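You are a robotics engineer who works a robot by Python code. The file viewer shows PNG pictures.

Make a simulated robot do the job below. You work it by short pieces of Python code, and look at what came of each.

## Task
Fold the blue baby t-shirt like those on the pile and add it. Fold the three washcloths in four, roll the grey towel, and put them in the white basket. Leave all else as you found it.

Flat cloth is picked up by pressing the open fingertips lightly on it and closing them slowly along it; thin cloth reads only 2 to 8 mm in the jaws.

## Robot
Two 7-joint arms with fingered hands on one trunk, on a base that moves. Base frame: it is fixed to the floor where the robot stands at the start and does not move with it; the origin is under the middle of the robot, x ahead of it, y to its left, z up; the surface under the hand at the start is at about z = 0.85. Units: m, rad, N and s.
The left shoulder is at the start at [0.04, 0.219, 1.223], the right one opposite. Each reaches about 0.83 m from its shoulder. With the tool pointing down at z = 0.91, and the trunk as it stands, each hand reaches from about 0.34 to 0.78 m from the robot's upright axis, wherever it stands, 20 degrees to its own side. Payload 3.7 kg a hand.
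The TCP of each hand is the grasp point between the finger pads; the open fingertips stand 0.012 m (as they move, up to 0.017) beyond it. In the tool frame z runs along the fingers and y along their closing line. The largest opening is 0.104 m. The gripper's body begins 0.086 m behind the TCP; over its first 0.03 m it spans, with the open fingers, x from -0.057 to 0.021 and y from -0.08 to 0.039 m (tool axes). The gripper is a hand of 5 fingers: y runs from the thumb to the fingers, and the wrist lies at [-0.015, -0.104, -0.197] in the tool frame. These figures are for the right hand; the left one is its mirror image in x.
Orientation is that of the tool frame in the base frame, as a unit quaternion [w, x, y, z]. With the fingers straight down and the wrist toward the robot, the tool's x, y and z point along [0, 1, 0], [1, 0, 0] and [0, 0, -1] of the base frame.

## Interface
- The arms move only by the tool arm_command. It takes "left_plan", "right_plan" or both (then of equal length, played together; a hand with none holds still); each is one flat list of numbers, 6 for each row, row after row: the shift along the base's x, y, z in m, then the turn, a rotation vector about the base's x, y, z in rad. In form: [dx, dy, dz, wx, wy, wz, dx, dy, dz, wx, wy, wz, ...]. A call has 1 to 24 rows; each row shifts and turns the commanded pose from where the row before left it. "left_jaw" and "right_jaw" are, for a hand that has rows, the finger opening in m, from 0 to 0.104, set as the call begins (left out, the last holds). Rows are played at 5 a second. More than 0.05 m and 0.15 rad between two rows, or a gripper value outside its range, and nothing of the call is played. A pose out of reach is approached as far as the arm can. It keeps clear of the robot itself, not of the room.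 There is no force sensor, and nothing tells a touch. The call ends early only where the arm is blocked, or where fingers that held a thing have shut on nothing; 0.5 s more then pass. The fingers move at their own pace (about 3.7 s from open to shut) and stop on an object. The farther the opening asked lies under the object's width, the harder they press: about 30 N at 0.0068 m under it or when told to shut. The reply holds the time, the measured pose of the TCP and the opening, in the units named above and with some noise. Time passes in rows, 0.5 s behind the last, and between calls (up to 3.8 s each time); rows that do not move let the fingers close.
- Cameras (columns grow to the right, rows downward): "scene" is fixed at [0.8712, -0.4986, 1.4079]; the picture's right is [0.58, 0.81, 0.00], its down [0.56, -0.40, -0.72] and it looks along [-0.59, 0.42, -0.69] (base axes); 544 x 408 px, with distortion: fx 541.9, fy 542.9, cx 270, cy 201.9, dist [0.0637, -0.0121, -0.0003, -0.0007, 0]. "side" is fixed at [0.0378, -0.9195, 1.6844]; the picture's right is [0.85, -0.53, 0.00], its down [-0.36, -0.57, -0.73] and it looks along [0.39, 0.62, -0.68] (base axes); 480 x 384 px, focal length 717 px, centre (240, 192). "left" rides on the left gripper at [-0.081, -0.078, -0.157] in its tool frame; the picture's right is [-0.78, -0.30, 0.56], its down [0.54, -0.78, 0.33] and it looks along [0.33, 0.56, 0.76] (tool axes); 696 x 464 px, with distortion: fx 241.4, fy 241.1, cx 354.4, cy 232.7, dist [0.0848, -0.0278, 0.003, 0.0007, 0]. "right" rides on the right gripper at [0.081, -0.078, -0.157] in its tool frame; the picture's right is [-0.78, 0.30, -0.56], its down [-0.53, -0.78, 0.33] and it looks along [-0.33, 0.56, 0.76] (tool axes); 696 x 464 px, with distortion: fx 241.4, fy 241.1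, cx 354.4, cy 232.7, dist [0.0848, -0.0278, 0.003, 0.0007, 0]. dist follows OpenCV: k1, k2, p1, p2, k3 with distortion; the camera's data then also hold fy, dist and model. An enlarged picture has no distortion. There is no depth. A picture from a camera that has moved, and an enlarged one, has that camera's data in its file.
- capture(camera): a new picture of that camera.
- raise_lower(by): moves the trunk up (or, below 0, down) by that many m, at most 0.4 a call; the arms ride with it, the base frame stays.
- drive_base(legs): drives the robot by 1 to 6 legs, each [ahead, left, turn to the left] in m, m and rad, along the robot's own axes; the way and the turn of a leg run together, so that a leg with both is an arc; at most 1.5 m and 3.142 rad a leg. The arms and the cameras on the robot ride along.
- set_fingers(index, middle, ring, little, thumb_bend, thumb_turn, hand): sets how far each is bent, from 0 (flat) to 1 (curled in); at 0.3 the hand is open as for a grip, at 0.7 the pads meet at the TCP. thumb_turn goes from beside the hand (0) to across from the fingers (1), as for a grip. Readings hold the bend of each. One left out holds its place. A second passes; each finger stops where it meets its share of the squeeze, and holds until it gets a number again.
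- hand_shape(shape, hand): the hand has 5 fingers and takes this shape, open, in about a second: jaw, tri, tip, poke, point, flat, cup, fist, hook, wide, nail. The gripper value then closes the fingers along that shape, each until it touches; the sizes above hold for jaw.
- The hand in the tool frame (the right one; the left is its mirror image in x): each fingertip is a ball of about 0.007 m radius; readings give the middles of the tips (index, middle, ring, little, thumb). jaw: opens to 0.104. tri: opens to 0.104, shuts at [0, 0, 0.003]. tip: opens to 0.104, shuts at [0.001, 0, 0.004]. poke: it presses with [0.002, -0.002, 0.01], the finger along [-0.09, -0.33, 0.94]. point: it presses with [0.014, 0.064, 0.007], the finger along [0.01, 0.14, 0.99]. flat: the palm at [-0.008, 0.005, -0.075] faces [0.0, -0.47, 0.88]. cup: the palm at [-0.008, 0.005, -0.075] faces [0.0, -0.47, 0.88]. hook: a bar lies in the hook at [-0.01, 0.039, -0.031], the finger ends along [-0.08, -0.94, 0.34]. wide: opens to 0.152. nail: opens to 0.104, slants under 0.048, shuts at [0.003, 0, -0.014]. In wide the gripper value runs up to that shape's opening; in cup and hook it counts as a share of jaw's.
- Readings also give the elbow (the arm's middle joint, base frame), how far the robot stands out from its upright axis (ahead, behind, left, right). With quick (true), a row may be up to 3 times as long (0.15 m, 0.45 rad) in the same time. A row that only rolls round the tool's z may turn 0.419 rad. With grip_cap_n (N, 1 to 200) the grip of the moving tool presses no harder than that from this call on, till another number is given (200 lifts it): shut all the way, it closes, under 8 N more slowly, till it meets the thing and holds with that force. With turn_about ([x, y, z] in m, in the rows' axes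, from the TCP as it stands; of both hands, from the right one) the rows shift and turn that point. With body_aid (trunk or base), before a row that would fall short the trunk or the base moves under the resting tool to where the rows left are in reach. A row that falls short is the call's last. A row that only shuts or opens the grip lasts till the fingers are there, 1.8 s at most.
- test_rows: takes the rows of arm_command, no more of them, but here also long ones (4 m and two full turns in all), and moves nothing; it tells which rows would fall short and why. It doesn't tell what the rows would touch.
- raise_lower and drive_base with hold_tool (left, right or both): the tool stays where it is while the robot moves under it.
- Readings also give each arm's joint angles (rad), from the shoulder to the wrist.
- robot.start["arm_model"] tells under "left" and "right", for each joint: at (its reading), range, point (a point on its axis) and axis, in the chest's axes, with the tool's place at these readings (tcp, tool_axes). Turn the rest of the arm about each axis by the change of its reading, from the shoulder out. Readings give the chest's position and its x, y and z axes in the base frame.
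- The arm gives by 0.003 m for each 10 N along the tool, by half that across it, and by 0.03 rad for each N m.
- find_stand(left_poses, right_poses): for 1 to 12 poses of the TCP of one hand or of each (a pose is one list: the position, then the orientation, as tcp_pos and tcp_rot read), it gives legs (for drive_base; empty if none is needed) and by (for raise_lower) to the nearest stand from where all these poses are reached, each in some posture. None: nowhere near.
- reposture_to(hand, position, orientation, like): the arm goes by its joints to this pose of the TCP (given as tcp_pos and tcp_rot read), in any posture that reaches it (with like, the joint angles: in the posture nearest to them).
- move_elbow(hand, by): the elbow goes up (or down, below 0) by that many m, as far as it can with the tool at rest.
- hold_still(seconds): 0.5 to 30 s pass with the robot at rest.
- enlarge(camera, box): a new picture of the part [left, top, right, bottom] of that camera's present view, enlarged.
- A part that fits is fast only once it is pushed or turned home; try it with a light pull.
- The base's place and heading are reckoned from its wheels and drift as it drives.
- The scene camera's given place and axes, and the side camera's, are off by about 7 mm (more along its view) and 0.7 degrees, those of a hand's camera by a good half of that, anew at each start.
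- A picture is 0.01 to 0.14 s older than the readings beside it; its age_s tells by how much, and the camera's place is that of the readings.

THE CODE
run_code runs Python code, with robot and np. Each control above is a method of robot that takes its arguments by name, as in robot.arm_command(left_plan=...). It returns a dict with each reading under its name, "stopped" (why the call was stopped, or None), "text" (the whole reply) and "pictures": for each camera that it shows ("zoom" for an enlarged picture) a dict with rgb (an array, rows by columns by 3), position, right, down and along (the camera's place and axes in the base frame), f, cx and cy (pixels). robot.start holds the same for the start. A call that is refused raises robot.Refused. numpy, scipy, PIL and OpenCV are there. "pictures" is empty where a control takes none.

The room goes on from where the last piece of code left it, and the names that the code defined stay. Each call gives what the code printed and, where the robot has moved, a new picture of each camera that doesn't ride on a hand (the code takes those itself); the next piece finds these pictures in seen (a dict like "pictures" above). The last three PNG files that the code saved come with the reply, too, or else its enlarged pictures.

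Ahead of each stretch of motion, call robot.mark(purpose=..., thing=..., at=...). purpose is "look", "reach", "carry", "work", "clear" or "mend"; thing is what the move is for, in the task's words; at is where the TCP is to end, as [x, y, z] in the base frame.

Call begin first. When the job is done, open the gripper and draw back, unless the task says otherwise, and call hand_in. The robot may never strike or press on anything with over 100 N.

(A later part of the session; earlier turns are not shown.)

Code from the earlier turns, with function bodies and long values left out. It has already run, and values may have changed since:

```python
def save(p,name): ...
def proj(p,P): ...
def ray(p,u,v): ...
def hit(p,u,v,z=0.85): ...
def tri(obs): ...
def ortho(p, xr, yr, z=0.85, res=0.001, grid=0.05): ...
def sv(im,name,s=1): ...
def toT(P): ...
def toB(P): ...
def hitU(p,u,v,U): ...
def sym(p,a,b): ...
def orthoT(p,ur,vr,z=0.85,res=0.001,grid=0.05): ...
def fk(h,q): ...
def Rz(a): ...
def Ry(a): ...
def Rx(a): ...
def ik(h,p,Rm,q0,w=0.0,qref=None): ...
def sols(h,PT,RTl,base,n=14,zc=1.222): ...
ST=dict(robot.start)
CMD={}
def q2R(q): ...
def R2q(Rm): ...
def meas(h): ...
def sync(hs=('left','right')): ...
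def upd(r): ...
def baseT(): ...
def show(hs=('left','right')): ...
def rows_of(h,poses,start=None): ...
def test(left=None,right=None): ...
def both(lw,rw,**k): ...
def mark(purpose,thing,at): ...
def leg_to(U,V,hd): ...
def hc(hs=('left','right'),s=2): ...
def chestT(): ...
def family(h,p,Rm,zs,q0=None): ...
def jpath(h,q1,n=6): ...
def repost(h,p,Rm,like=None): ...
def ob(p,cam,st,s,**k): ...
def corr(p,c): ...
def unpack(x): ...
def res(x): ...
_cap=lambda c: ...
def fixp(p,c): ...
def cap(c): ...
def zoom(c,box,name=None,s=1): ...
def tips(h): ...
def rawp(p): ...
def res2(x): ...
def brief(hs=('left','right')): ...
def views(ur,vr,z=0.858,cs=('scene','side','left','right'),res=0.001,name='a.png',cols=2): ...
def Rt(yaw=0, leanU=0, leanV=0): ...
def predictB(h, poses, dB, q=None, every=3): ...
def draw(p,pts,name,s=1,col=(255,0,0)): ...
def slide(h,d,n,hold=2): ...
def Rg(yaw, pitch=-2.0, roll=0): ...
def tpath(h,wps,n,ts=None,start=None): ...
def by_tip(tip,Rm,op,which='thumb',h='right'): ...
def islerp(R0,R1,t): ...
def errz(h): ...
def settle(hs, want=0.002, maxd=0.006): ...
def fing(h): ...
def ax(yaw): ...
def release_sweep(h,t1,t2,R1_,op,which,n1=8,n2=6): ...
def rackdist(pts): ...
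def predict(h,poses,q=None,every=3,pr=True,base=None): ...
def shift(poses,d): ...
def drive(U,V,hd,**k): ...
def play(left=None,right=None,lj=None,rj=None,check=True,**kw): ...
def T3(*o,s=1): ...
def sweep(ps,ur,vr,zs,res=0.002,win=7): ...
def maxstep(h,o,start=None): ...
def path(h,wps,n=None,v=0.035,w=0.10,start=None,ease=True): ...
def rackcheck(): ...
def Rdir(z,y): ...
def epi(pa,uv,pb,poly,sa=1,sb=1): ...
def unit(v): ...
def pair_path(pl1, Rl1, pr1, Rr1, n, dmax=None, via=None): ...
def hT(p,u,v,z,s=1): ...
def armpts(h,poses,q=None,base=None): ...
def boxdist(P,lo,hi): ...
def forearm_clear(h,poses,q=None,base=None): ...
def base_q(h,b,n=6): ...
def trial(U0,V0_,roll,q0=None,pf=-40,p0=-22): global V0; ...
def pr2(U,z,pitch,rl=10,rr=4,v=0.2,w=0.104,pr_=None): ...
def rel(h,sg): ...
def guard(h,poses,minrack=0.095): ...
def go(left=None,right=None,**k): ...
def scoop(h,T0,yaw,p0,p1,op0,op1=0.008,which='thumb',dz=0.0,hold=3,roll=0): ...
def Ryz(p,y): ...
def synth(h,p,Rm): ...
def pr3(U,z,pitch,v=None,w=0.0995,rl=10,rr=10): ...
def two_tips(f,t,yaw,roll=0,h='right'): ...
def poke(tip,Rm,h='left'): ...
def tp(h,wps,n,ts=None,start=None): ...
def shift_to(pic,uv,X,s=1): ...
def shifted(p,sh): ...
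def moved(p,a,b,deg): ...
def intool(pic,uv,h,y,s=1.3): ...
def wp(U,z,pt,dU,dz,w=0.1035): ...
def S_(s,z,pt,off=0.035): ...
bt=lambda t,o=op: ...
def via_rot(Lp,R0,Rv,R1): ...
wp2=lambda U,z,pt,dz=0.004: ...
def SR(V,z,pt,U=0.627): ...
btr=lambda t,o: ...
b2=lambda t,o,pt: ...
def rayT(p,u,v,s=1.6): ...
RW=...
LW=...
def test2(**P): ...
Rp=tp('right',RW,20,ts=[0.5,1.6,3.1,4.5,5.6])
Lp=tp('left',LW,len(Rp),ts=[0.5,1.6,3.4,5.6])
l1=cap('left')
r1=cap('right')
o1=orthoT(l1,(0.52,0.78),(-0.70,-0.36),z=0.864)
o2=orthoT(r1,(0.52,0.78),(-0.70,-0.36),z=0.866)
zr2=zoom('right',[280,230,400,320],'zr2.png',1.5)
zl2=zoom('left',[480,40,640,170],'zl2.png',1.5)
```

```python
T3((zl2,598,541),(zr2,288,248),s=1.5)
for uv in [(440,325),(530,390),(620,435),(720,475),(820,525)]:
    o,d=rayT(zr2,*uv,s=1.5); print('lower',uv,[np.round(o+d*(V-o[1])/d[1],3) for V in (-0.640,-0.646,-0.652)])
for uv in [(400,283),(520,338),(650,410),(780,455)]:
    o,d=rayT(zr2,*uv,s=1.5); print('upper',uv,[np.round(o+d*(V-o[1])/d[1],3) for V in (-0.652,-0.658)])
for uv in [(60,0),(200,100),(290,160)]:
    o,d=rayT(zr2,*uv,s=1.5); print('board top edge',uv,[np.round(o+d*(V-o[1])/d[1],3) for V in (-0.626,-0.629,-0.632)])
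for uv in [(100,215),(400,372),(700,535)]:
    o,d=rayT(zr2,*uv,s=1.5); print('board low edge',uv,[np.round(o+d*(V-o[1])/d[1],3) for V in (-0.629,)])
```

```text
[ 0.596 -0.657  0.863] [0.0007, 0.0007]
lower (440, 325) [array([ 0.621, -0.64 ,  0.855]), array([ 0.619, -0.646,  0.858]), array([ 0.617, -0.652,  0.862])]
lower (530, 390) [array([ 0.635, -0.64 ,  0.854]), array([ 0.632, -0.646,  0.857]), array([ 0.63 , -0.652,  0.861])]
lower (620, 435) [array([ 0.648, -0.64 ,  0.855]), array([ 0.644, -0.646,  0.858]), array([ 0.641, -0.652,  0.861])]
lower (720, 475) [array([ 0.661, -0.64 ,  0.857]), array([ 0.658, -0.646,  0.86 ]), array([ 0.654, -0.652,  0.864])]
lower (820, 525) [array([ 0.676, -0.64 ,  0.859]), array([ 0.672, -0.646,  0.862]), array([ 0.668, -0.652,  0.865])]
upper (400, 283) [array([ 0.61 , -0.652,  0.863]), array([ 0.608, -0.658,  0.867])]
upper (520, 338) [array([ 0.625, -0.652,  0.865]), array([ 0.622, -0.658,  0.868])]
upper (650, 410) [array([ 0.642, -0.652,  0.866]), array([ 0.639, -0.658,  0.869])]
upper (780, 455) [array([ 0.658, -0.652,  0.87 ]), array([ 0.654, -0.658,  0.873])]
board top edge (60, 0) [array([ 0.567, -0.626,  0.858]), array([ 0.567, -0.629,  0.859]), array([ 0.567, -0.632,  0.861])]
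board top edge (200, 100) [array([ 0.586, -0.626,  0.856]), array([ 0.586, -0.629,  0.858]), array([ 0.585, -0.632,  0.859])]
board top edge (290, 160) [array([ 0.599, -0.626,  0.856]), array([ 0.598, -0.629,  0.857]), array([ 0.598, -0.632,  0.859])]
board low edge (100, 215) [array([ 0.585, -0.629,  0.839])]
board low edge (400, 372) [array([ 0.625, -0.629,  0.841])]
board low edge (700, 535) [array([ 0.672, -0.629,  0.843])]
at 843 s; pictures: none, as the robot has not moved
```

```python
import linecache
codes={k:''.join(v[2]) for k,v in linecache.cache.items() if k.startswith('code') and len(v)>2}
for i in range(292,312):
    k='code%d'%i
    if k in codes: print('#',k);print(codes[k])
```

```text
)
arc=[SR(-0.608,0.922,-26),SR(-0.572,0.955,-13),SR(-0.523,0.967,1),SR(-0.478,0.95,14),SR(-0.447,0.92,24)]
go(right=tp('right',arc,14));brief(['right'])
l=cap('left');r=cap('right');zr=zoom('right',[150,150,450,460],'zr.png',1.3);zl=zoom('left',[400,80,660,330],'zl.png',1.3)
sv(np.hstack([orthoT(l,(0.5,0.8),(-0.64,-0.30),z=0.862),orthoT(r,(0.5,0.8),(-0.64,-0.30),z=0.866)]),'a.png',1.4)
# code295
go(right=tp('right',[([0.620,-0.436,0.903],Rg(YW,29)),([0.618,-0.431,0.889],Rg(YW,33))],4));brief(['right'])
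l=cap('left');r=cap('right');zr=zoom('right',[200,180,480,440],'zr.png',1.3);zl=zoom('left',[420,130,620,310],'zl.png',1.3)
sv(np.hstack([orthoT(l,(0.5,0.8),(-0.64,-0.30),z=0.862),orthoT(r,(0.5,0.8),(-0.64,-0.30),z=0.875)]),'a.png',1.4)
# code296
p,Rm=CMD['right']
rows=[(p+np.array(d),Rm) for d in [(0,0,0.002),(0,0.002,0.004),(0,0.004,0.006),(0,0.008,0.008),(0,0.018,0.010),(0,0.031,0.014),(0,0.044,0.022),(0,0.052,0.034)]]
mark('clear','green washcloth',rows[-1][0])
go(right=rows,rj=0.034);brief(['right'])
l=cap('left');r=cap('right');zr=zoom('right',[180,230,460,464],'zr.png',1.3);zl=zoom('left',[420,130,620,310],'zl.png',1.3)
sv(np.hstack([orthoT(l,(0.5,0.8),(-0.64,-0.30),z=0.87),orthoT(r,(0.5,0.8),(-0.64,-0.30),z=0.875)]),'a.png',1.4)
# code297
Cs=np.array([0.641,-0.473,0.0]);opL=0.06
RW=[([0.618,-0.45,0.955],Rg(YW,20)),([0.615,-0.62,0.95],Rg(YW,-8)),([0.61,-0.735,0.915],Rg(YW,-30))]
Rp=tp('right',RW,14)
LW=[([0.655,-0.36,0.975],Rg(-55,-4,-8)),([0.643,-0.45,0.93],Rg(-85,2,0)),(Cs+[0,0,0.905],Rg(-92,3,0))]
Lp=[CMD['left']]*3+tp('left',LW,13);Rp+=[Rp[-1]]*(len(Lp)-len(Rp));print(len(Lp),len(Rp))
mark('reach','green washcloth',Cs+[0,0,0.878])
go(left=Lp,right=Rp,lj=opL,rj=0.05);brief()
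l=cap('left');r=cap('right');zr=zoom('right',[120,100,400,340],'zr.png',1.3);zl=zoom('left',[300,190,580,440],'zl.png',1.3)
sv(np.hstack([orthoT(l,(0.5,0.8),(-0.64,-0.30),z=0.873),orthoT(r,(0.5,0.8),(-0.64,-0.30),z=0.875)]),'a.png',1.4)
# code298
play(left=tp('left',[([0.641,-0.470,0.881],Rg(-92,3,0))],4));brief(['left'])
zl=zoom('left',[300,190,580,440]);zr=zoom('right',[260,130,400,260])
sv(np.vstack([zl['rgb'],zr['rgb']]),'c.png',1.2)
# code299
mark('carry','green washcloth',[0.62,-0.591,0.879])
p,_=CMD['left'];n=14;rows=[(np.array([0.641,-0.470,0.879]),Rg(-92,0.5,0))]
for i in range(n):
    t=(i+1)/n;s=0.7*t+0.3*(0.5-0.5*np.cos(np.pi*t))
    rows.append((np.array([0.641,-0.470,0.879])+np.array([-0.02,-0.121,0])*s,Rg(-92+89*s,0.5,0)))
go(left=rows);brief(['left'])
l=cap('left');r=cap('right');zr=zoom('right',[200,130,420,340]);zl=zoom('left',[300,190,580,440])
sv(np.vstack([zl['rgb'],zr['rgb']]),'c.png',1.2)
sv(np.hstack([orthoT(l,(0.5,0.8),(-0.70,-0.45),z=0.868),orthoT(r,(0.5,0.8),(-0.70,-0.45),z=0.868)]),'a.png',1.4)
# code300
play(left=slide('left',[0,-0.019,0],3,0))
p,Rm=CMD['left'];Rc=Rg(90,-37,0);btr=lambda t,o:by_tip(t,Rc,o,'thumb','right');op=0.056
Lp=tp('left',[(p+[0,0,0.02],Rm),(p+[0.01,0.08,0.07],Rg(-15,-3,-5)),([0.68,-0.36,1.02],Rg(-35,-8,-15))],12,ts=[1,2.5,5])
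Rp=[CMD['right']]*5+tp('right',[btr([0.607,-0.695,0.853],op)],len(Lp)-5)
mark('reach','green washcloth',[0.607,-0.63,0.885])
go(left=Lp,right=Rp,rj=op);brief()
l=cap('left');r=cap('right');zr=zoom('right',[220,170,420,360],'zr.png',1.3)
sv(np.hstack([orthoT(l,(0.5,0.8),(-0.70,-0.45),z=0.872),orthoT(r,(0.5,0.8),(-0.70,-0.45),z=0.872)]),'a.png',1.4)
# code301
zl=zoom('left',[440,110,640,270],'zl.png',1.3);zr=zoom('right',[220,170,420,360],'zr.png',1.3)
o=toT(zr['position']);print(o)
for uv in [(314,322),(318,287),(408,287),(450,397),(600,465),(560,385)]:
    d=toT(ray(zr,uv[0]/1.3,uv[1]/1.3));print(uv,[(o+d*(Vv-o[1])/d[1]).round(3).tolist() for Vv in (-0.66,-0.67,-0.68)])
print([(proj(zl,toB(x))*1.3).round() for x in tips('right')])
# code302
op=0.076
b2=lambda t,o,pt:by_tip(t,Rg(90,pt,0),o,'thumb','right')
Rp=tp('right',[b2([0.607,-0.692,0.834],0.068,-44),b2([0.607,-0.668,0.826],op,-48),b2([0.607,-0.652,0.829],op,-48),b2([0.607,-0.642,0.838],op,-47)],8)
go(right=Rp,rj=op);brief(['right']);print(ST['right_joint angles'])
zl=zoom('left',[440,110,640,270]);zr=zoom('right',[220,170,440,380]);sv(np.vstack([zl['rgb'],zr['rgb']]),'c.png',1.2)
# code303
rows=[];n=12
for i in range(n):
    s=(i+1)/n;o_=max(op-0.0056*(i+1),0.010);pt=-47+5*s
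    zf=0.905+0.004*np.sin(np.pi*s)-0.012*s*s
    zt=zf-(o_+0.015)*np.sin(np.radians(-pt))
    rows.append(b2([0.607,-0.642+0.002*s+0.004*max(0,s-0.7)/0.3,zt],o_,pt))
print([round(float((r_[0]+r_[1]@np.array([0,-0.0075-max(op-0.0056*(i+1),0.01)/2,0.003]))[2]),3) for i,r_ in enumerate(rows)])
play(right=rows+[rows[-1]]*2,rj=0.0);brief(['right'])
zl=zoom('left',[440,110,640,270]);zr=zoom('right',[220,170,440,380]);sv(np.vstack([zl['rgb'],zr['rgb']]),'c.png',1.2)
# code304
z0=zoom('right',[320,255,380,315])
mark('carry','green washcloth',[0.85,-0.50,0.89])
go(right=tp('right',[([0.612,-0.612,0.915],Rg(86,-41,0)),([0.622,-0.59,0.945],Rg(76,-40,0))],5));brief(['right'])
zl=zoom('left',[420,70,640,270]);zr=zoom('right',[240,200,440,400]);sv(np.vstack([zl['rgb'],zr['rgb']]),'c.png',1.2);sv(z0['rgb'],'b.png',1.2)
# code305
RW=[([0.64,-0.57,1.01],Rg(60,-36,0)),([0.73,-0.525,1.065],Rg(30,-35,0)),([0.85,-0.492,1.055],Rg(5,-40,0)),([0.895,-0.487,1.0],Rg(0,-42,0))]
Rp=tp('right',RW,16);print(len(Rp),test(right=Rp));q=predict('right',Rp,every=2)
A=tp('right',[([0.897,-0.487,0.965],Rg(0,-40,0)),([0.868,-0.487,0.925],Rg(0,-30,0)),([0.852,-0.487,0.892],Rg(0,-18,0))],8,start=Rp[-1]);predict('right',A,q=q,every=0)
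LW=[([0.70,-0.27,1.04],Rg(-35,-12,-20))];guard('left',tp('left',LW,8))
# code306
RW=[([0.645,-0.57,1.005],Rg(60,-31,0)),([0.73,-0.525,1.06],Rg(30,-28,0)),([0.845,-0.492,1.055],Rg(5,-38,0)),([0.89,-0.487,1.0],Rg(0,-42,0))]
Rp=tp('right',RW,16);Lp=tp('left',[([0.72,-0.27,1.03],Rg(-30,-14,-20))],8);Lp+=[Lp[-1]]*(len(Rp)-len(Lp))
go(left=Lp,right=Rp);brief()
l=cap('left');r=cap('right');sv(l['rgb'],'l.png',1.5);sv(r['rgb'],'r.png',1.5)
# code307
zl=zoom('left',[330,100,450,220],'zl.png',1.3);zr=zoom('right',[210,220,450,400],'zr.png',1.3)
print([(proj(zl,toB(x))*1.3).round() for x in tips('right')])
# code308
sh=shift_to(zl,(388,218),CMD['right'][0]+CMD['right'][1]@np.array([0.015,0.022,-0.018]),1.3)*0
T3((zl,385,535),(zr,135,410),s=1.3);T3((zl,320,465),(zr,210,255),s=1.3);T3((zl,530,323),(zr,462,400),s=1.3);T3((zl,390,222),(zr,510,90),s=1.3)
sv(np.hstack([orthoT(l,(0.72,1.02),(-0.64,-0.30),z=0.913),orthoT(r,(0.72,1.02),(-0.64,-0.30),z=0.915)]),'a.png',1.4)
# code309
RW=[([0.92,-0.470,0.992],Rg(0,-43,0)),([0.922,-0.468,0.973],Rg(0,-43,0)),([0.897,-0.468,0.95],Rg(0,-38,0)),([0.872,-0.472,0.922],Rg(0,-29,0))]
go(right=tp('right',RW,9));brief(['right'])
zl=zoom('left',[320,130,470,270],'zl.png',1.3);zr=zoom('right',[190,200,470,420],'zr.png',1.3)
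# code310
go(right=tp('right',[([0.858,-0.478,0.905],Rg(0,-23,0)),([0.852,-0.482,0.891],Rg(0,-19,0))],4));brief(['right'])
z1=zoom('left',[320,130,470,270])
p,Rm=CMD['right']
rows=[(p+np.array(d),Rg(0,pt,0)) for d,pt in [((0,0,0),-18),((0,0,0.001),-17),((0,0,0.002),-16),((-0.001,0,0.003),-15),((-0.004,0,0.005),-13),((-0.010,0,0.008),-11),((-0.016,0,0.014),-10),((-0.020,0,0.028),-10),((-0.022,0,0.05),-10)]]
mark('clear','green washcloth',rows[-1][0])
go(right=rows,rj=0.045);brief(['right'])
l=cap('left');r=cap('right');zl=zoom('left',[320,130,470,270]);sv(np.vstack([z1['rgb'],zl['rgb']]),'c.png',1.2);zr=zoom('right',[190,200,470,420],'zr.png',1.3)
sv(np.hstack([orthoT(l,(0.72,1.02),(-0.64,-0.30),z=0.875),orthoT(r,(0.72,1.02),(-0.64,-0.30),z=0.878)]),'a.png',1.4)
# code311
LW=[([0.76,-0.19,1.02],Rg(-12,-14,-10)),([0.80,-0.10,0.99],Rg(0,-12,-5))]
RW=[([0.80,-0.48,1.0],Rg(8,-14,0)),([0.74,-0.50,1.04],Rg(30,-20,10))]
Lp=tp('left',LW,9);Rp=tp('right',RW,len(Lp))
mark('reach','orange washcloth',[0.875,-0.19,0.89])
go(left=Lp,right=Rp,lj=0.034,rj=0.034);brief()
l=cap('left');r=cap('right');sv(l['rgb'],'l.png',1.5);sv(r['rgb'],'r.png',1.5)
sv(np.hstack([orthoT(l,(0.72,1.02),(-0.42,-0.10),z=0.875),orthoT(r,(0.72,1.02),(-0.42,-0.10),z=0.878)]),'a.png',1.6)
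at 843 s; pictures: none, as the robot has not moved
```

```python
YW=93.5;Rc=Rg(YW,-37,0);op=0.047
btr=lambda t,o:by_tip(t,Rc,o,'thumb','right')
go(right=tp('right',[btr([0.640,-0.662,0.846],op),btr([0.639,-0.6395,0.8485],op)],5));brief(['right'])
z1=zoom('right',[260,210,420,350])
rows=[]
for i in range(7):
    o_=max(op-0.0056*(i+1),0.008);rows.append(btr([0.639,-0.6395+0.0005*i,0.888-(o_+0.015)*0.602],o_))
play(right=rows+[rows[-1]]*2,rj=0.0);brief(['right'])
z2=zoom('right',[260,210,420,350]);sv(np.vstack([z1['rgb'],z2['rgb']]),'c.png',1.2);zl=zoom('left',[450,40,650,200],'zl.png',1.3)
```

```text
right rack 0.929 pile 0.620 board 0.222 end elb [ 0.39 -0.83  1.05] q [ 0.78  0.73 -0.93  0.95  2.39 -1.45 -1.83]
right cmd [0.6376, -0.6166, 0.8696] err [-0.  -0.2  0.8] rot [ 0.2  0.4 -0.2] open 0.0459 tipz [0.8852, 0.8858, 0.8892, 0.899, 0.8494] [0.52, 0.52, 0.52, 0.52, 0.53, 1.0]
right cmd [0.6385, -0.6291, 0.8835] err [0.2 0.  0.4] rot [ 0.3  0.3 -0.2] open 0.0 tipz [0.882, 0.8828, 0.8834, 0.8955, 0.8738] [0.69, 0.7, 0.71, 0.72, 0.68, 1.0]
at 847 s; pictures: scene, side, c.png, zl.png
```

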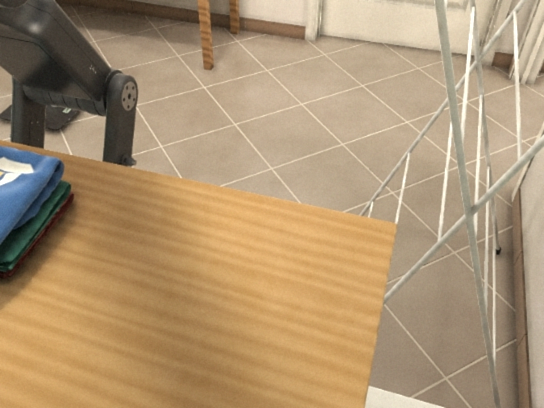

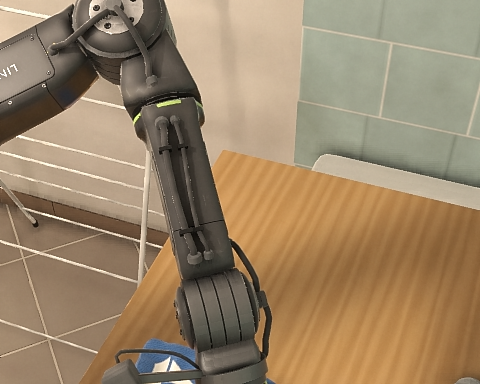

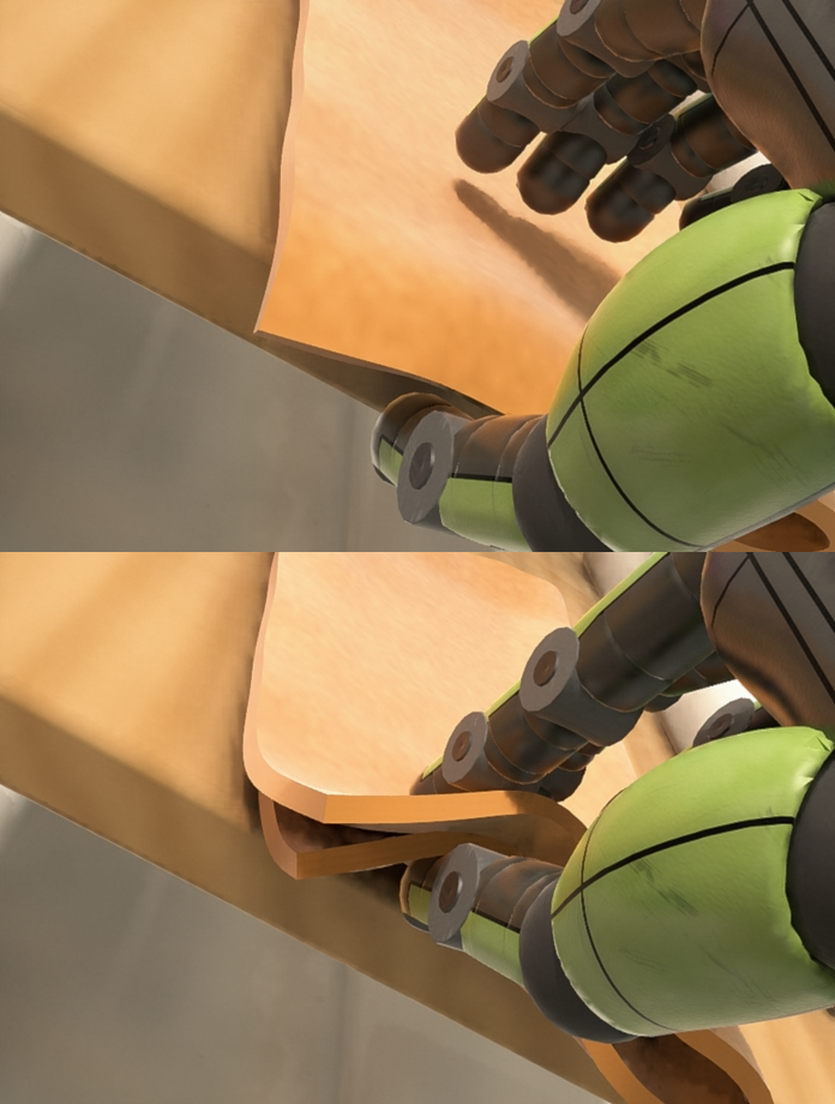

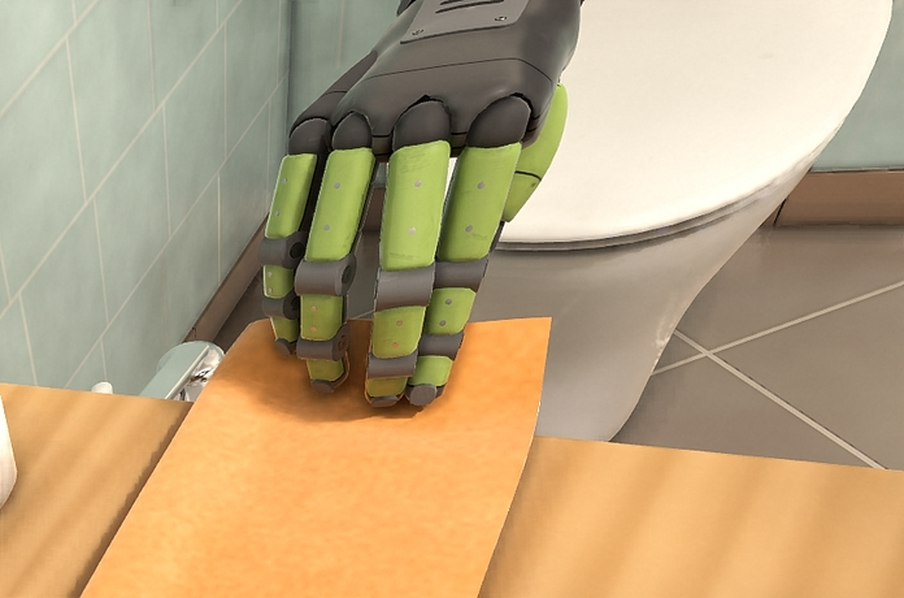

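```python
SR=lambda V,z,pt:(np.array([0.6385-(V+0.629)*0.08,V,z]),Rg(YW,pt))
mark('work','orange washcloth: second fold',[0.623,-0.438,0.889])
arc=[SR(-0.610,0.922,-26),SR(-0.575,0.954,-13),SR(-0.527,0.965,1),SR(-0.483,0.948,14),SR(-0.453,0.92,24)]
go(right=tp('right',arc,14));brief(['right'])
l=cap('left');r=cap('right');zr=zoom('right',[150,150,450,460],'zr.png',1.3);zl=zoom('left',[400,80,660,330],'zl.png',1.3)
sv(np.hstack([orthoT(l,(0.5,0.8),(-0.64,-0.30),z=0.862),orthoT(r,(0.5,0.8),(-0.64,-0.30),z=0.866)]),'a.png',1.7)
```

```text
right rack 0.928 pile 0.343 board 0.244 end elb [ 0.5  -0.72  1.15] q [ 1.32  0.36 -1.47  1.5   1.44 -1.36 -0.51]
right cmd [0.6244, -0.453, 0.92] err [ 0.6 -0.3  0.9] rot [ 0.   0.1 -0.6] open 0.0 tipz [0.9157, 0.9162, 0.9198, 0.932, 0.9229] [0.7, 0.71, 0.72, 0.72, 0.68, 1.0]
at 851 s; pictures: scene, side, zr.png, zl.png, a.png
```

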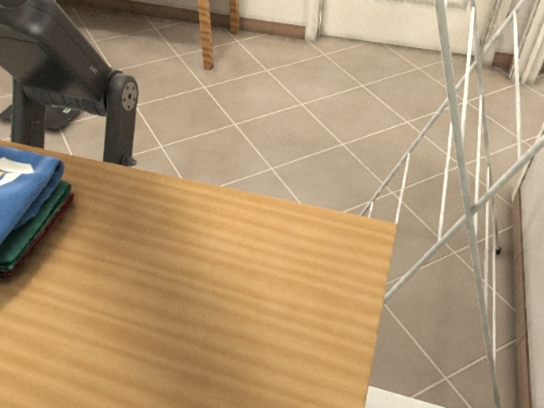

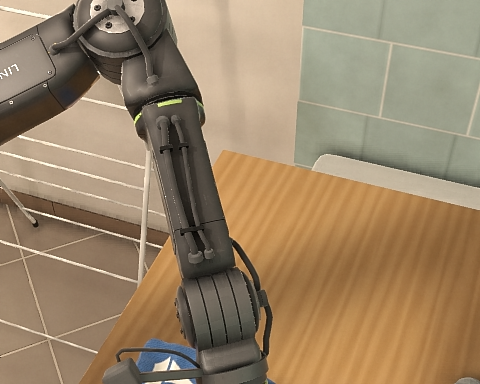

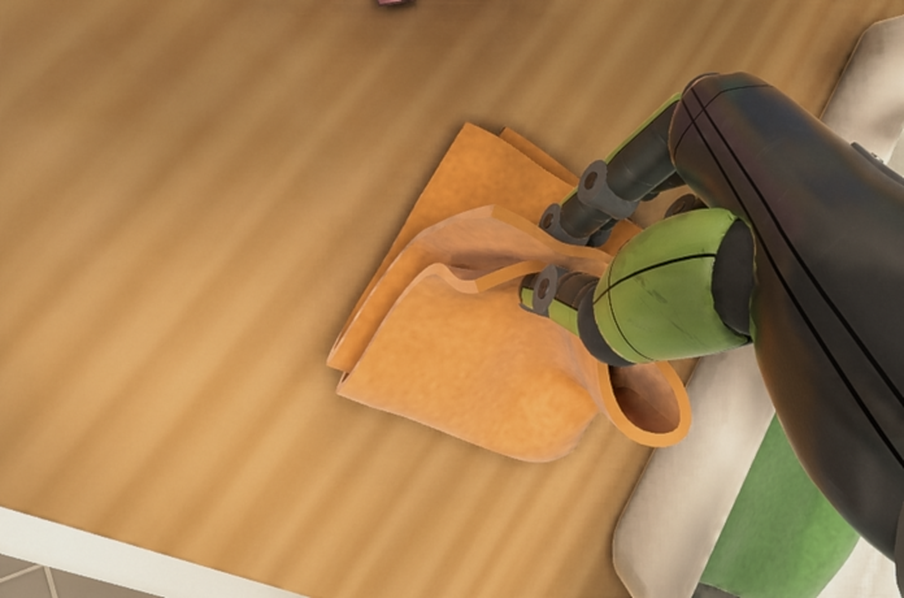

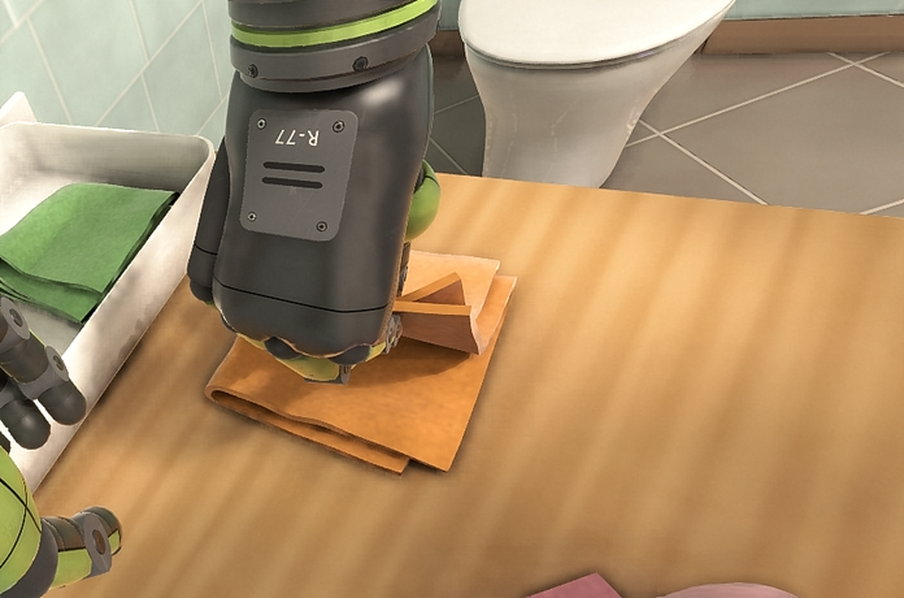

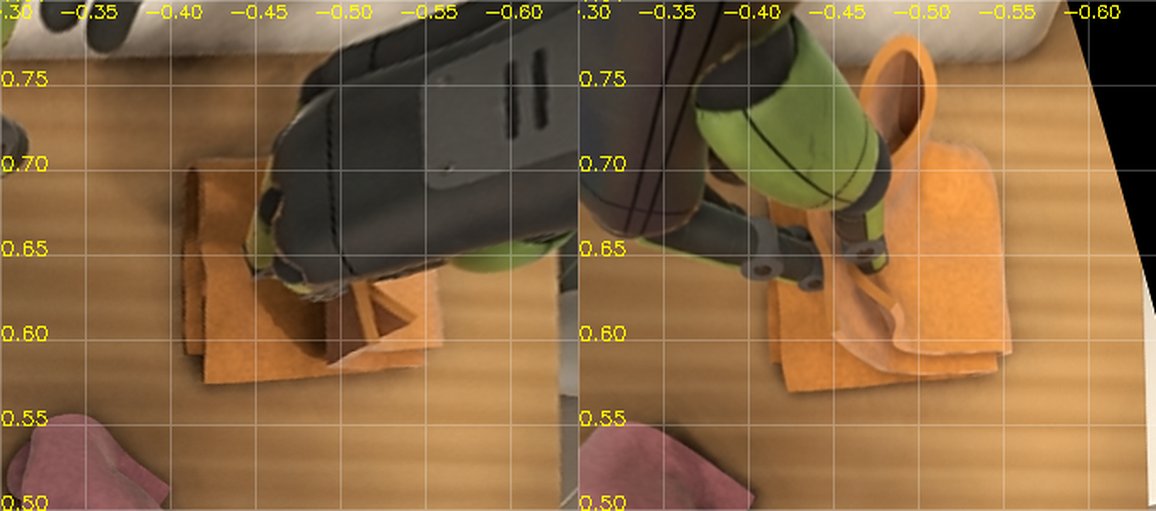

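```python
go(right=tp('right',[([0.623,-0.444,0.903],Rg(YW,29)),([0.622,-0.439,0.889],Rg(YW,33))],4));brief(['right'])
p,Rm=CMD['right']
rows=[(p+np.array(d),Rm) for d in [(0,0,0.002),(0,0.002,0.004),(0,0.004,0.006),(0,0.008,0.008),(0,0.018,0.010),(0,0.031,0.014),(0,0.044,0.022),(0,0.052,0.034)]]
mark('clear','orange washcloth',rows[-1][0])
go(right=rows,rj=0.034);brief(['right'])
l=cap('left');r=cap('right');zr=zoom('right',[180,230,460,464],'zr.png',1.3);zl=zoom('left',[420,130,620,310],'zl.png',1.3)
sv(np.hstack([orthoT(l,(0.5,0.8),(-0.64,-0.30),z=0.87),orthoT(r,(0.5,0.8),(-0.64,-0.30),z=0.875)]),'a.png',1.7)
```

```text
right rack 0.913 pile 0.285 board 0.258 end elb [ 0.51 -0.68  1.15] q [ 1.33  0.22 -1.59  1.39  1.38 -1.4  -0.45]
right cmd [0.622, -0.439, 0.889] err [ 0.3 -0.3  0.9] rot [ 0.2  0.1 -0.3] open 0.0 tipz [0.8848, 0.8852, 0.8889, 0.8998, 0.8938] [0.7, 0.71, 0.72, 0.72, 0.68, 1.0]
right rack 0.863 pile 0.270 board 0.260 end elb [ 0.52 -0.63  1.16] q [ 1.38  0.08 -1.55  1.29  1.41 -1.46 -0.42]
right cmd [0.622, -0.387, 0.923] err [0.4 0.2 0.9] rot [ 0.2 -0.  -0.1] open 0.0351 tipz [0.9077, 0.9072, 0.9107, 0.9198, 0.9348] [0.57, 0.57, 0.57, 0.57, 0.56, 1.0]
at 855 s; pictures: scene, side, zr.png, zl.png, a.png
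```

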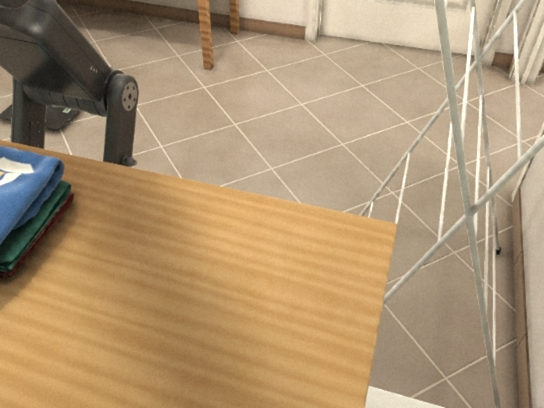

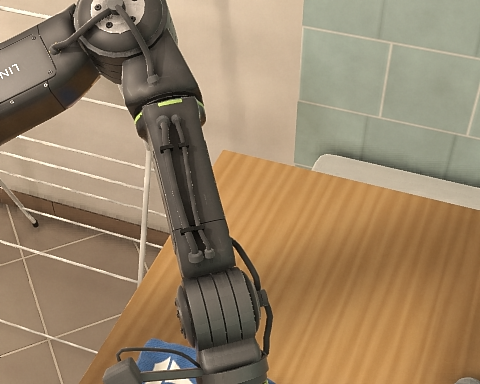

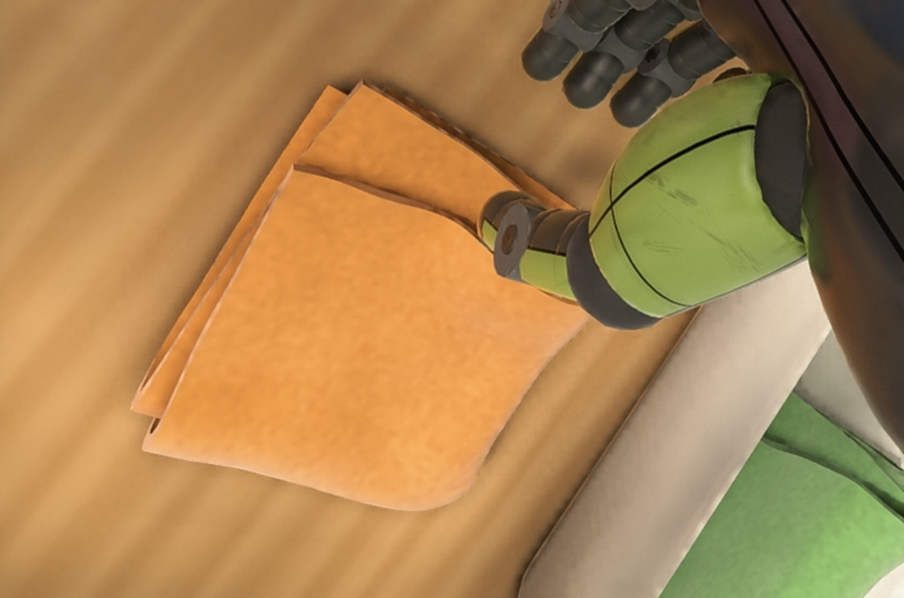

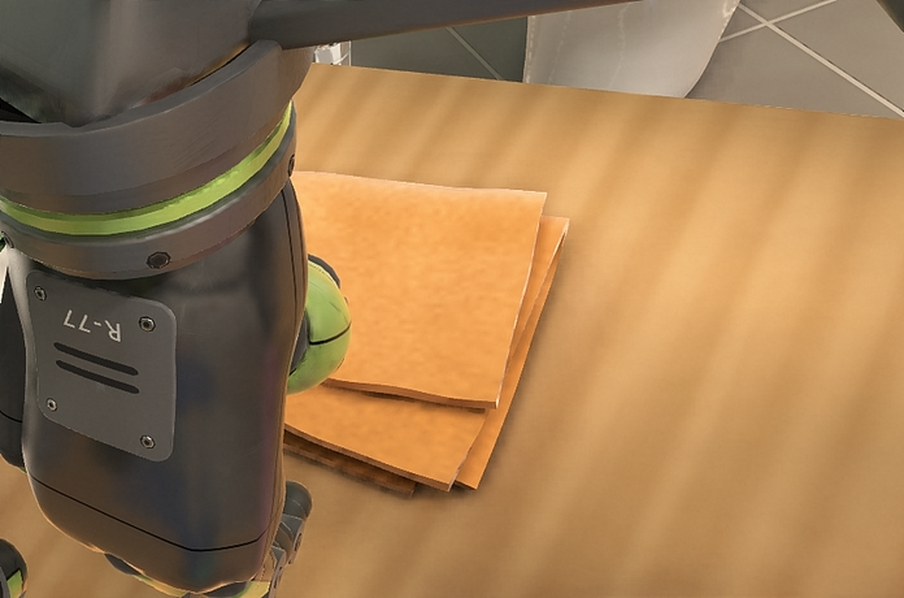

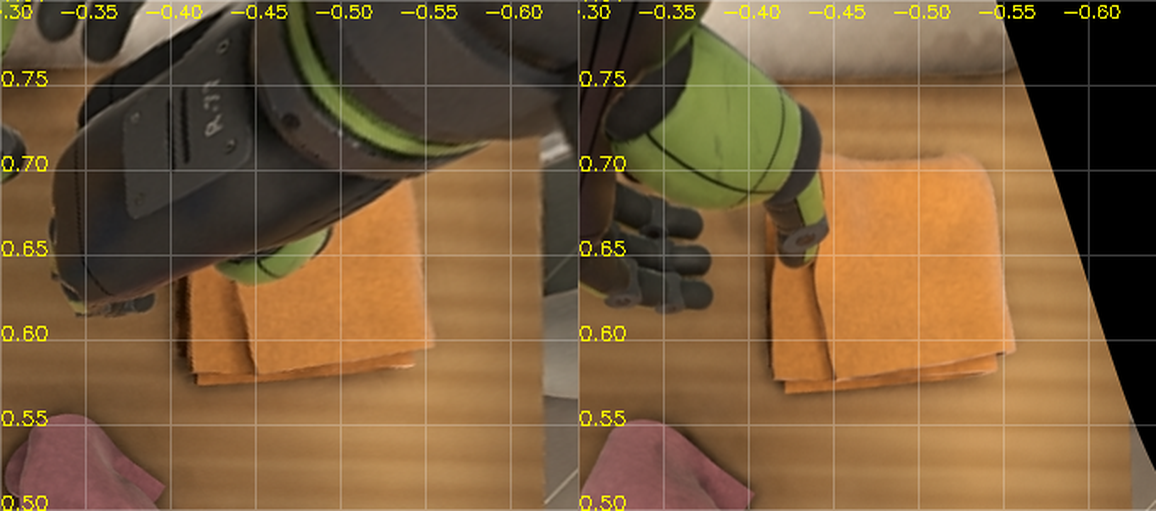

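```python
Cs=np.array([0.642,-0.488,0.0]);opL=0.056
RW=[([0.618,-0.45,0.955],Rg(92,20)),([0.615,-0.62,0.95],Rg(91,-8)),([0.61,-0.735,0.915],Rg(90,-30))]
Rp=tp('right',RW,14)
LW=[([0.655,-0.365,0.975],Rg(-55,-4,-8)),([0.644,-0.462,0.93],Rg(-82,2,0)),(Cs+[0,0,0.895],Rg(-89,2,0))]
Lp=[CMD['left']]*3+tp('left',LW,13);Rp+=[Rp[-1]]*(len(Lp)-len(Rp));print(len(Lp),len(Rp))
mark('reach','orange washcloth',Cs+[0,0,0.879])
go(left=Lp,right=Rp,lj=opL,rj=0.06);brief()
l=cap('left');r=cap('right');zr=zoom('right',[120,100,400,340],'zr.png',1.3);zl=zoom('left',[300,190,580,440],'zl.png',1.3)
print(tips('left'))
```

```text
19 19
left rack 0.401 pile 0.230 board 0.243 end elb [ 0.52 -0.15  1.2 ] q [ 1.52  0.18 -1.93  1.3   2.02 -0.68 -0.68]
right rack 0.866 pile 0.282 board 0.299 end elb [ 0.34 -0.89  1.11] q [ 0.8   1.02 -0.94  1.05  2.44 -1.52 -1.81]
left cmd [0.642, -0.488, 0.895] err [ 0.2  0.9 -0.4] rot [-0.3  0.1  0.3] open 0.0549 tipz [0.8895, 0.8892, 0.8919, 0.905, 0.8923] [0.48, 0.49, 0.48, 0.48, 0.49, 1.0]
right cmd [0.61, -0.735, 0.915] err [ 0.4 -1.3  1.2] rot [ 0.4  0.3 -0.1] open 0.0582 tipz [0.9312, 0.9319, 0.9351, 0.9468, 0.8945] [0.47, 0.47, 0.47, 0.47, 0.48, 1.0]
[[ 0.637 -0.522  0.89 ]
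 [ 0.654 -0.521  0.889]
 [ 0.671 -0.521  0.892]
 [ 0.686 -0.524  0.905]
 [ 0.641 -0.451  0.892]]
at 859 s; pictures: scene, side, zr.png, zl.png
```

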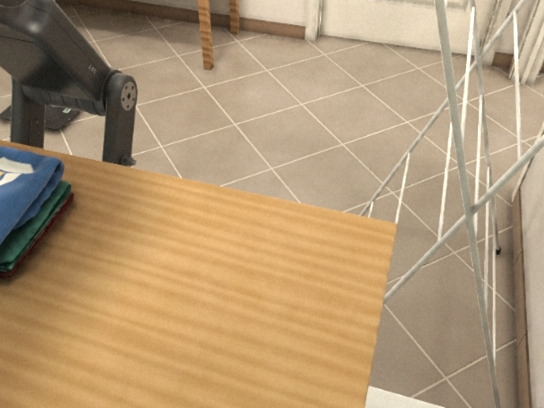

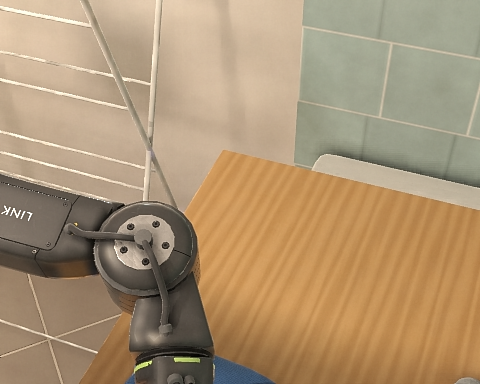

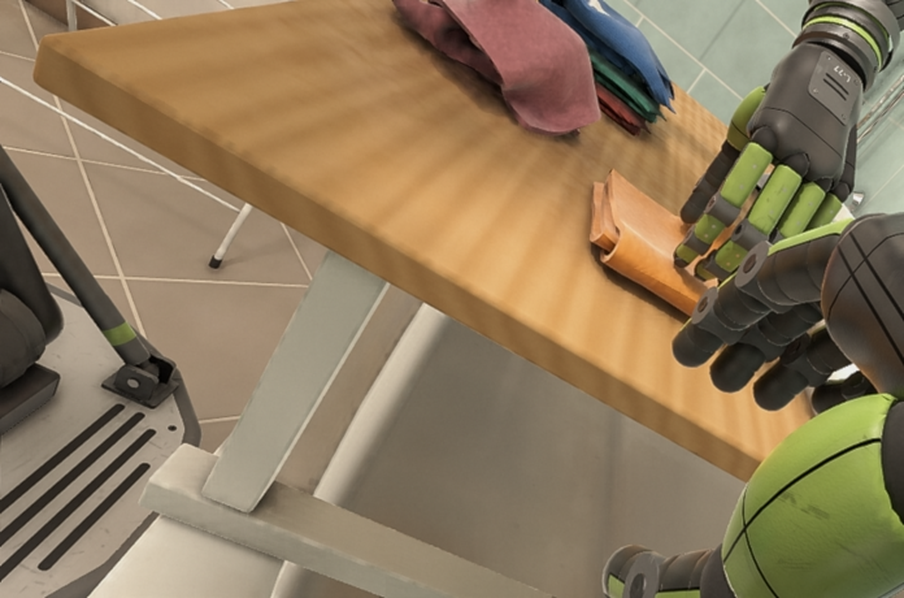

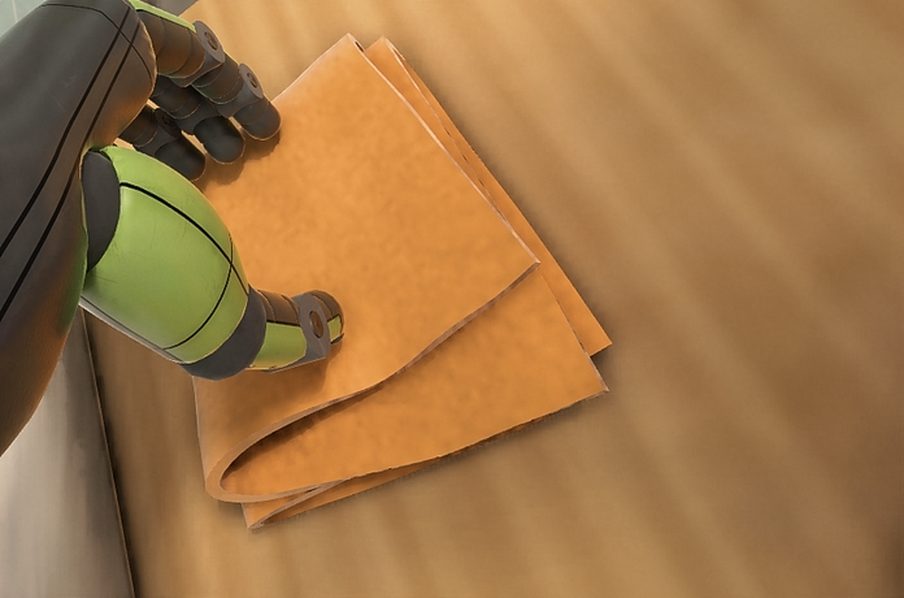

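```python
def turn_stack(c0,y0,c1,dy,z=0.879,n=14):
    rows=[(np.array([c0[0],c0[1],z+0.007]),Rg(y0,1.2,0)),(np.array([c0[0],c0[1],z+0.002]),Rg(y0,0.7,0)),(np.array([c0[0],c0[1],z]),Rg(y0,0.5,0))]
    for i in range(n):
        t=(i+1)/n;s=0.7*t+0.3*(0.5-0.5*np.cos(np.pi*t))
        rows.append((np.r_[np.array(c0[:2])*(1-s)+np.array(c1[:2])*s,z],Rg(y0+dy*s,0.5,0)))
    return rows
mark('carry','orange washcloth',[0.622,-0.596,0.879])
go(left=turn_stack(Cs,-89,[0.622,-0.596],86));brief(['left'])
l=cap('left');r=cap('right');zr=zoom('right',[200,130,420,340]);zl=zoom('left',[300,190,580,440])
sv(np.vstack([zl['rgb'],zr['rgb']]),'c.png',1.2)
sv(np.hstack([orthoT(l,(0.5,0.8),(-0.70,-0.45),z=0.868),orthoT(r,(0.5,0.8),(-0.70,-0.45),z=0.868)]),'a.png',1.7)
```

```text
left rack 0.518 pile 0.210 board 0.224 end elb [ 0.5  -0.3   1.18] q [ 1.45 -0.28 -1.94  1.26  0.88 -1.25  1.74]
left cmd [0.622, -0.596, 0.879] err [-0.5 -0.2  0.2] rot [ 0.2 -0.1  0. ] open 0.0561 tipz [0.8749, 0.8747, 0.8775, 0.8907, 0.8761] [0.49, 0.48, 0.48, 0.48, 0.49, 1.0]
at 863 s; pictures: scene, side, c.png, a.png
```

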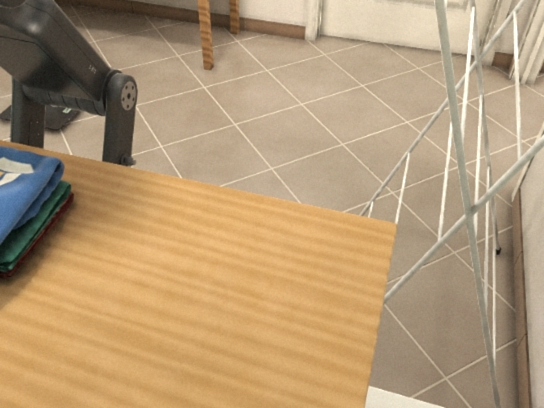

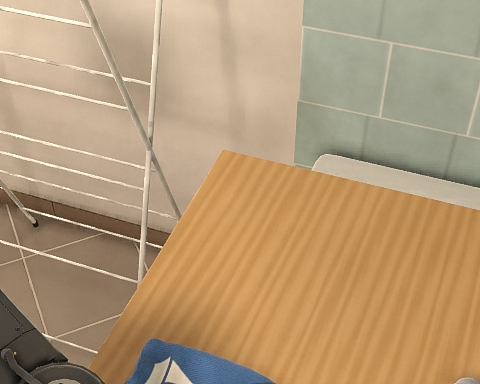

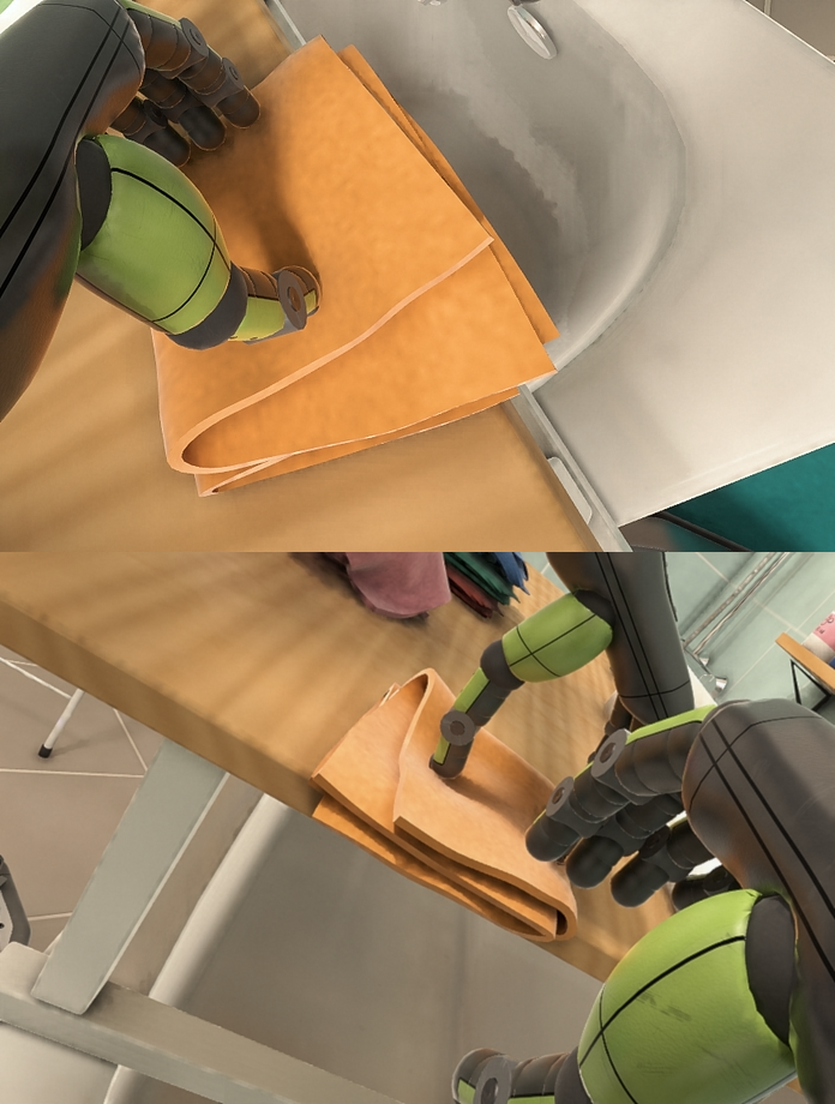

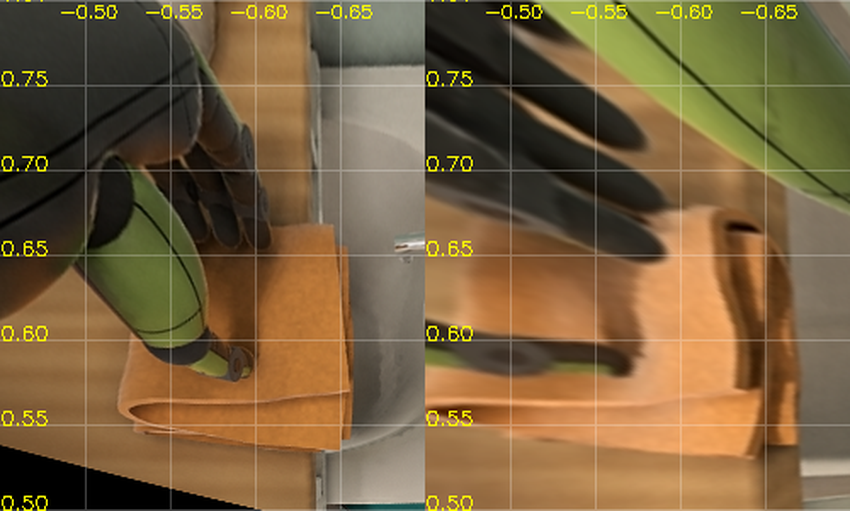

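```python
zr=zoom('right',[270,150,370,250],'zr.png',1.4); zl=zoom('left',[440,280,520,380],'zl.png',1.4)
```

```text
at 863 s; pictures: zr.png, zl.png
```

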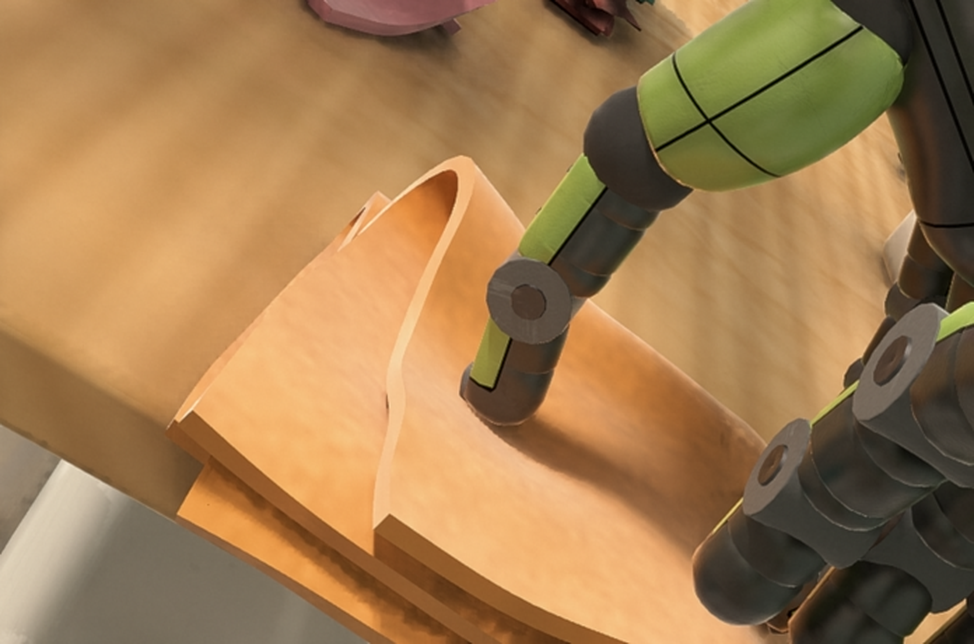

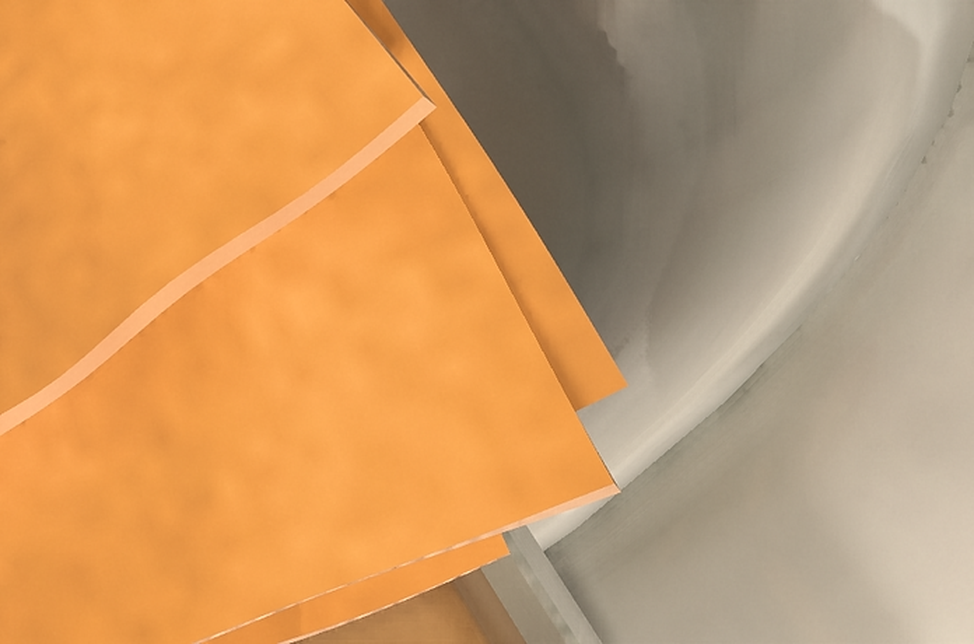

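```python
play(left=slide('left',[0,-0.012,0],2,1))
p,Rm=CMD['left'];b2=lambda t,o,pt:by_tip(t,Rg(90,pt,0),o,'thumb','right');op=0.076
Lp=tp('left',[(p+[0,0,0.02],Rm),(p+[0.01,0.08,0.07],Rg(-15,-3,-5)),([0.68,-0.36,1.02],Rg(-35,-8,-15))],12,ts=[1,2.5,5])
Rp=[CMD['right']]*5+tp('right',[b2([0.598,-0.70,0.838],0.068,-43)],len(Lp)-5)
mark('reach','orange washcloth',[0.598,-0.63,0.885])
go(left=Lp,right=Rp,rj=op);brief()
l=cap('left');r=cap('right');zr=zoom('right',[220,170,420,360],'zr.png',1.3);zl=zoom('left',[440,110,640,270],'zl.png',1.3)
sv(np.hstack([orthoT(l,(0.5,0.8),(-0.70,-0.45),z=0.872),orthoT(r,(0.5,0.8),(-0.70,-0.45),z=0.872)]),'a.png',1.7)
```

```text
left rack 0.459 pile 0.196 board 0.229 end elb [0.44 0.   1.16] q [ 1.31  0.74 -1.33  1.79  1.28 -0.86  0.51]
right rack 0.931 pile 0.679 board 0.272 end elb [ 0.34 -0.87  1.06] q [ 0.66  0.88 -0.93  0.99  2.59 -1.49 -1.95]
left cmd [0.68, -0.36, 1.02] err [0.  0.9 0.5] rot [-0.1 -0.3 -0. ] open 0.0564 tipz [1.0234, 1.0187, 1.017, 1.0261, 1.0121] [0.49, 0.48, 0.48, 0.48, 0.48, 1.0]
right cmd [0.598, -0.6717, 0.8685] err [0.4 0.  1.2] rot [ 0.1  0.5 -0.1] open 0.0741 tipz [0.8976, 0.8974, 0.9001, 0.9119, 0.8357] [0.41, 0.41, 0.41, 0.42, 0.42, 0.99]
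at 867 s; pictures: scene, side, zr.png, zl.png, a.png
```

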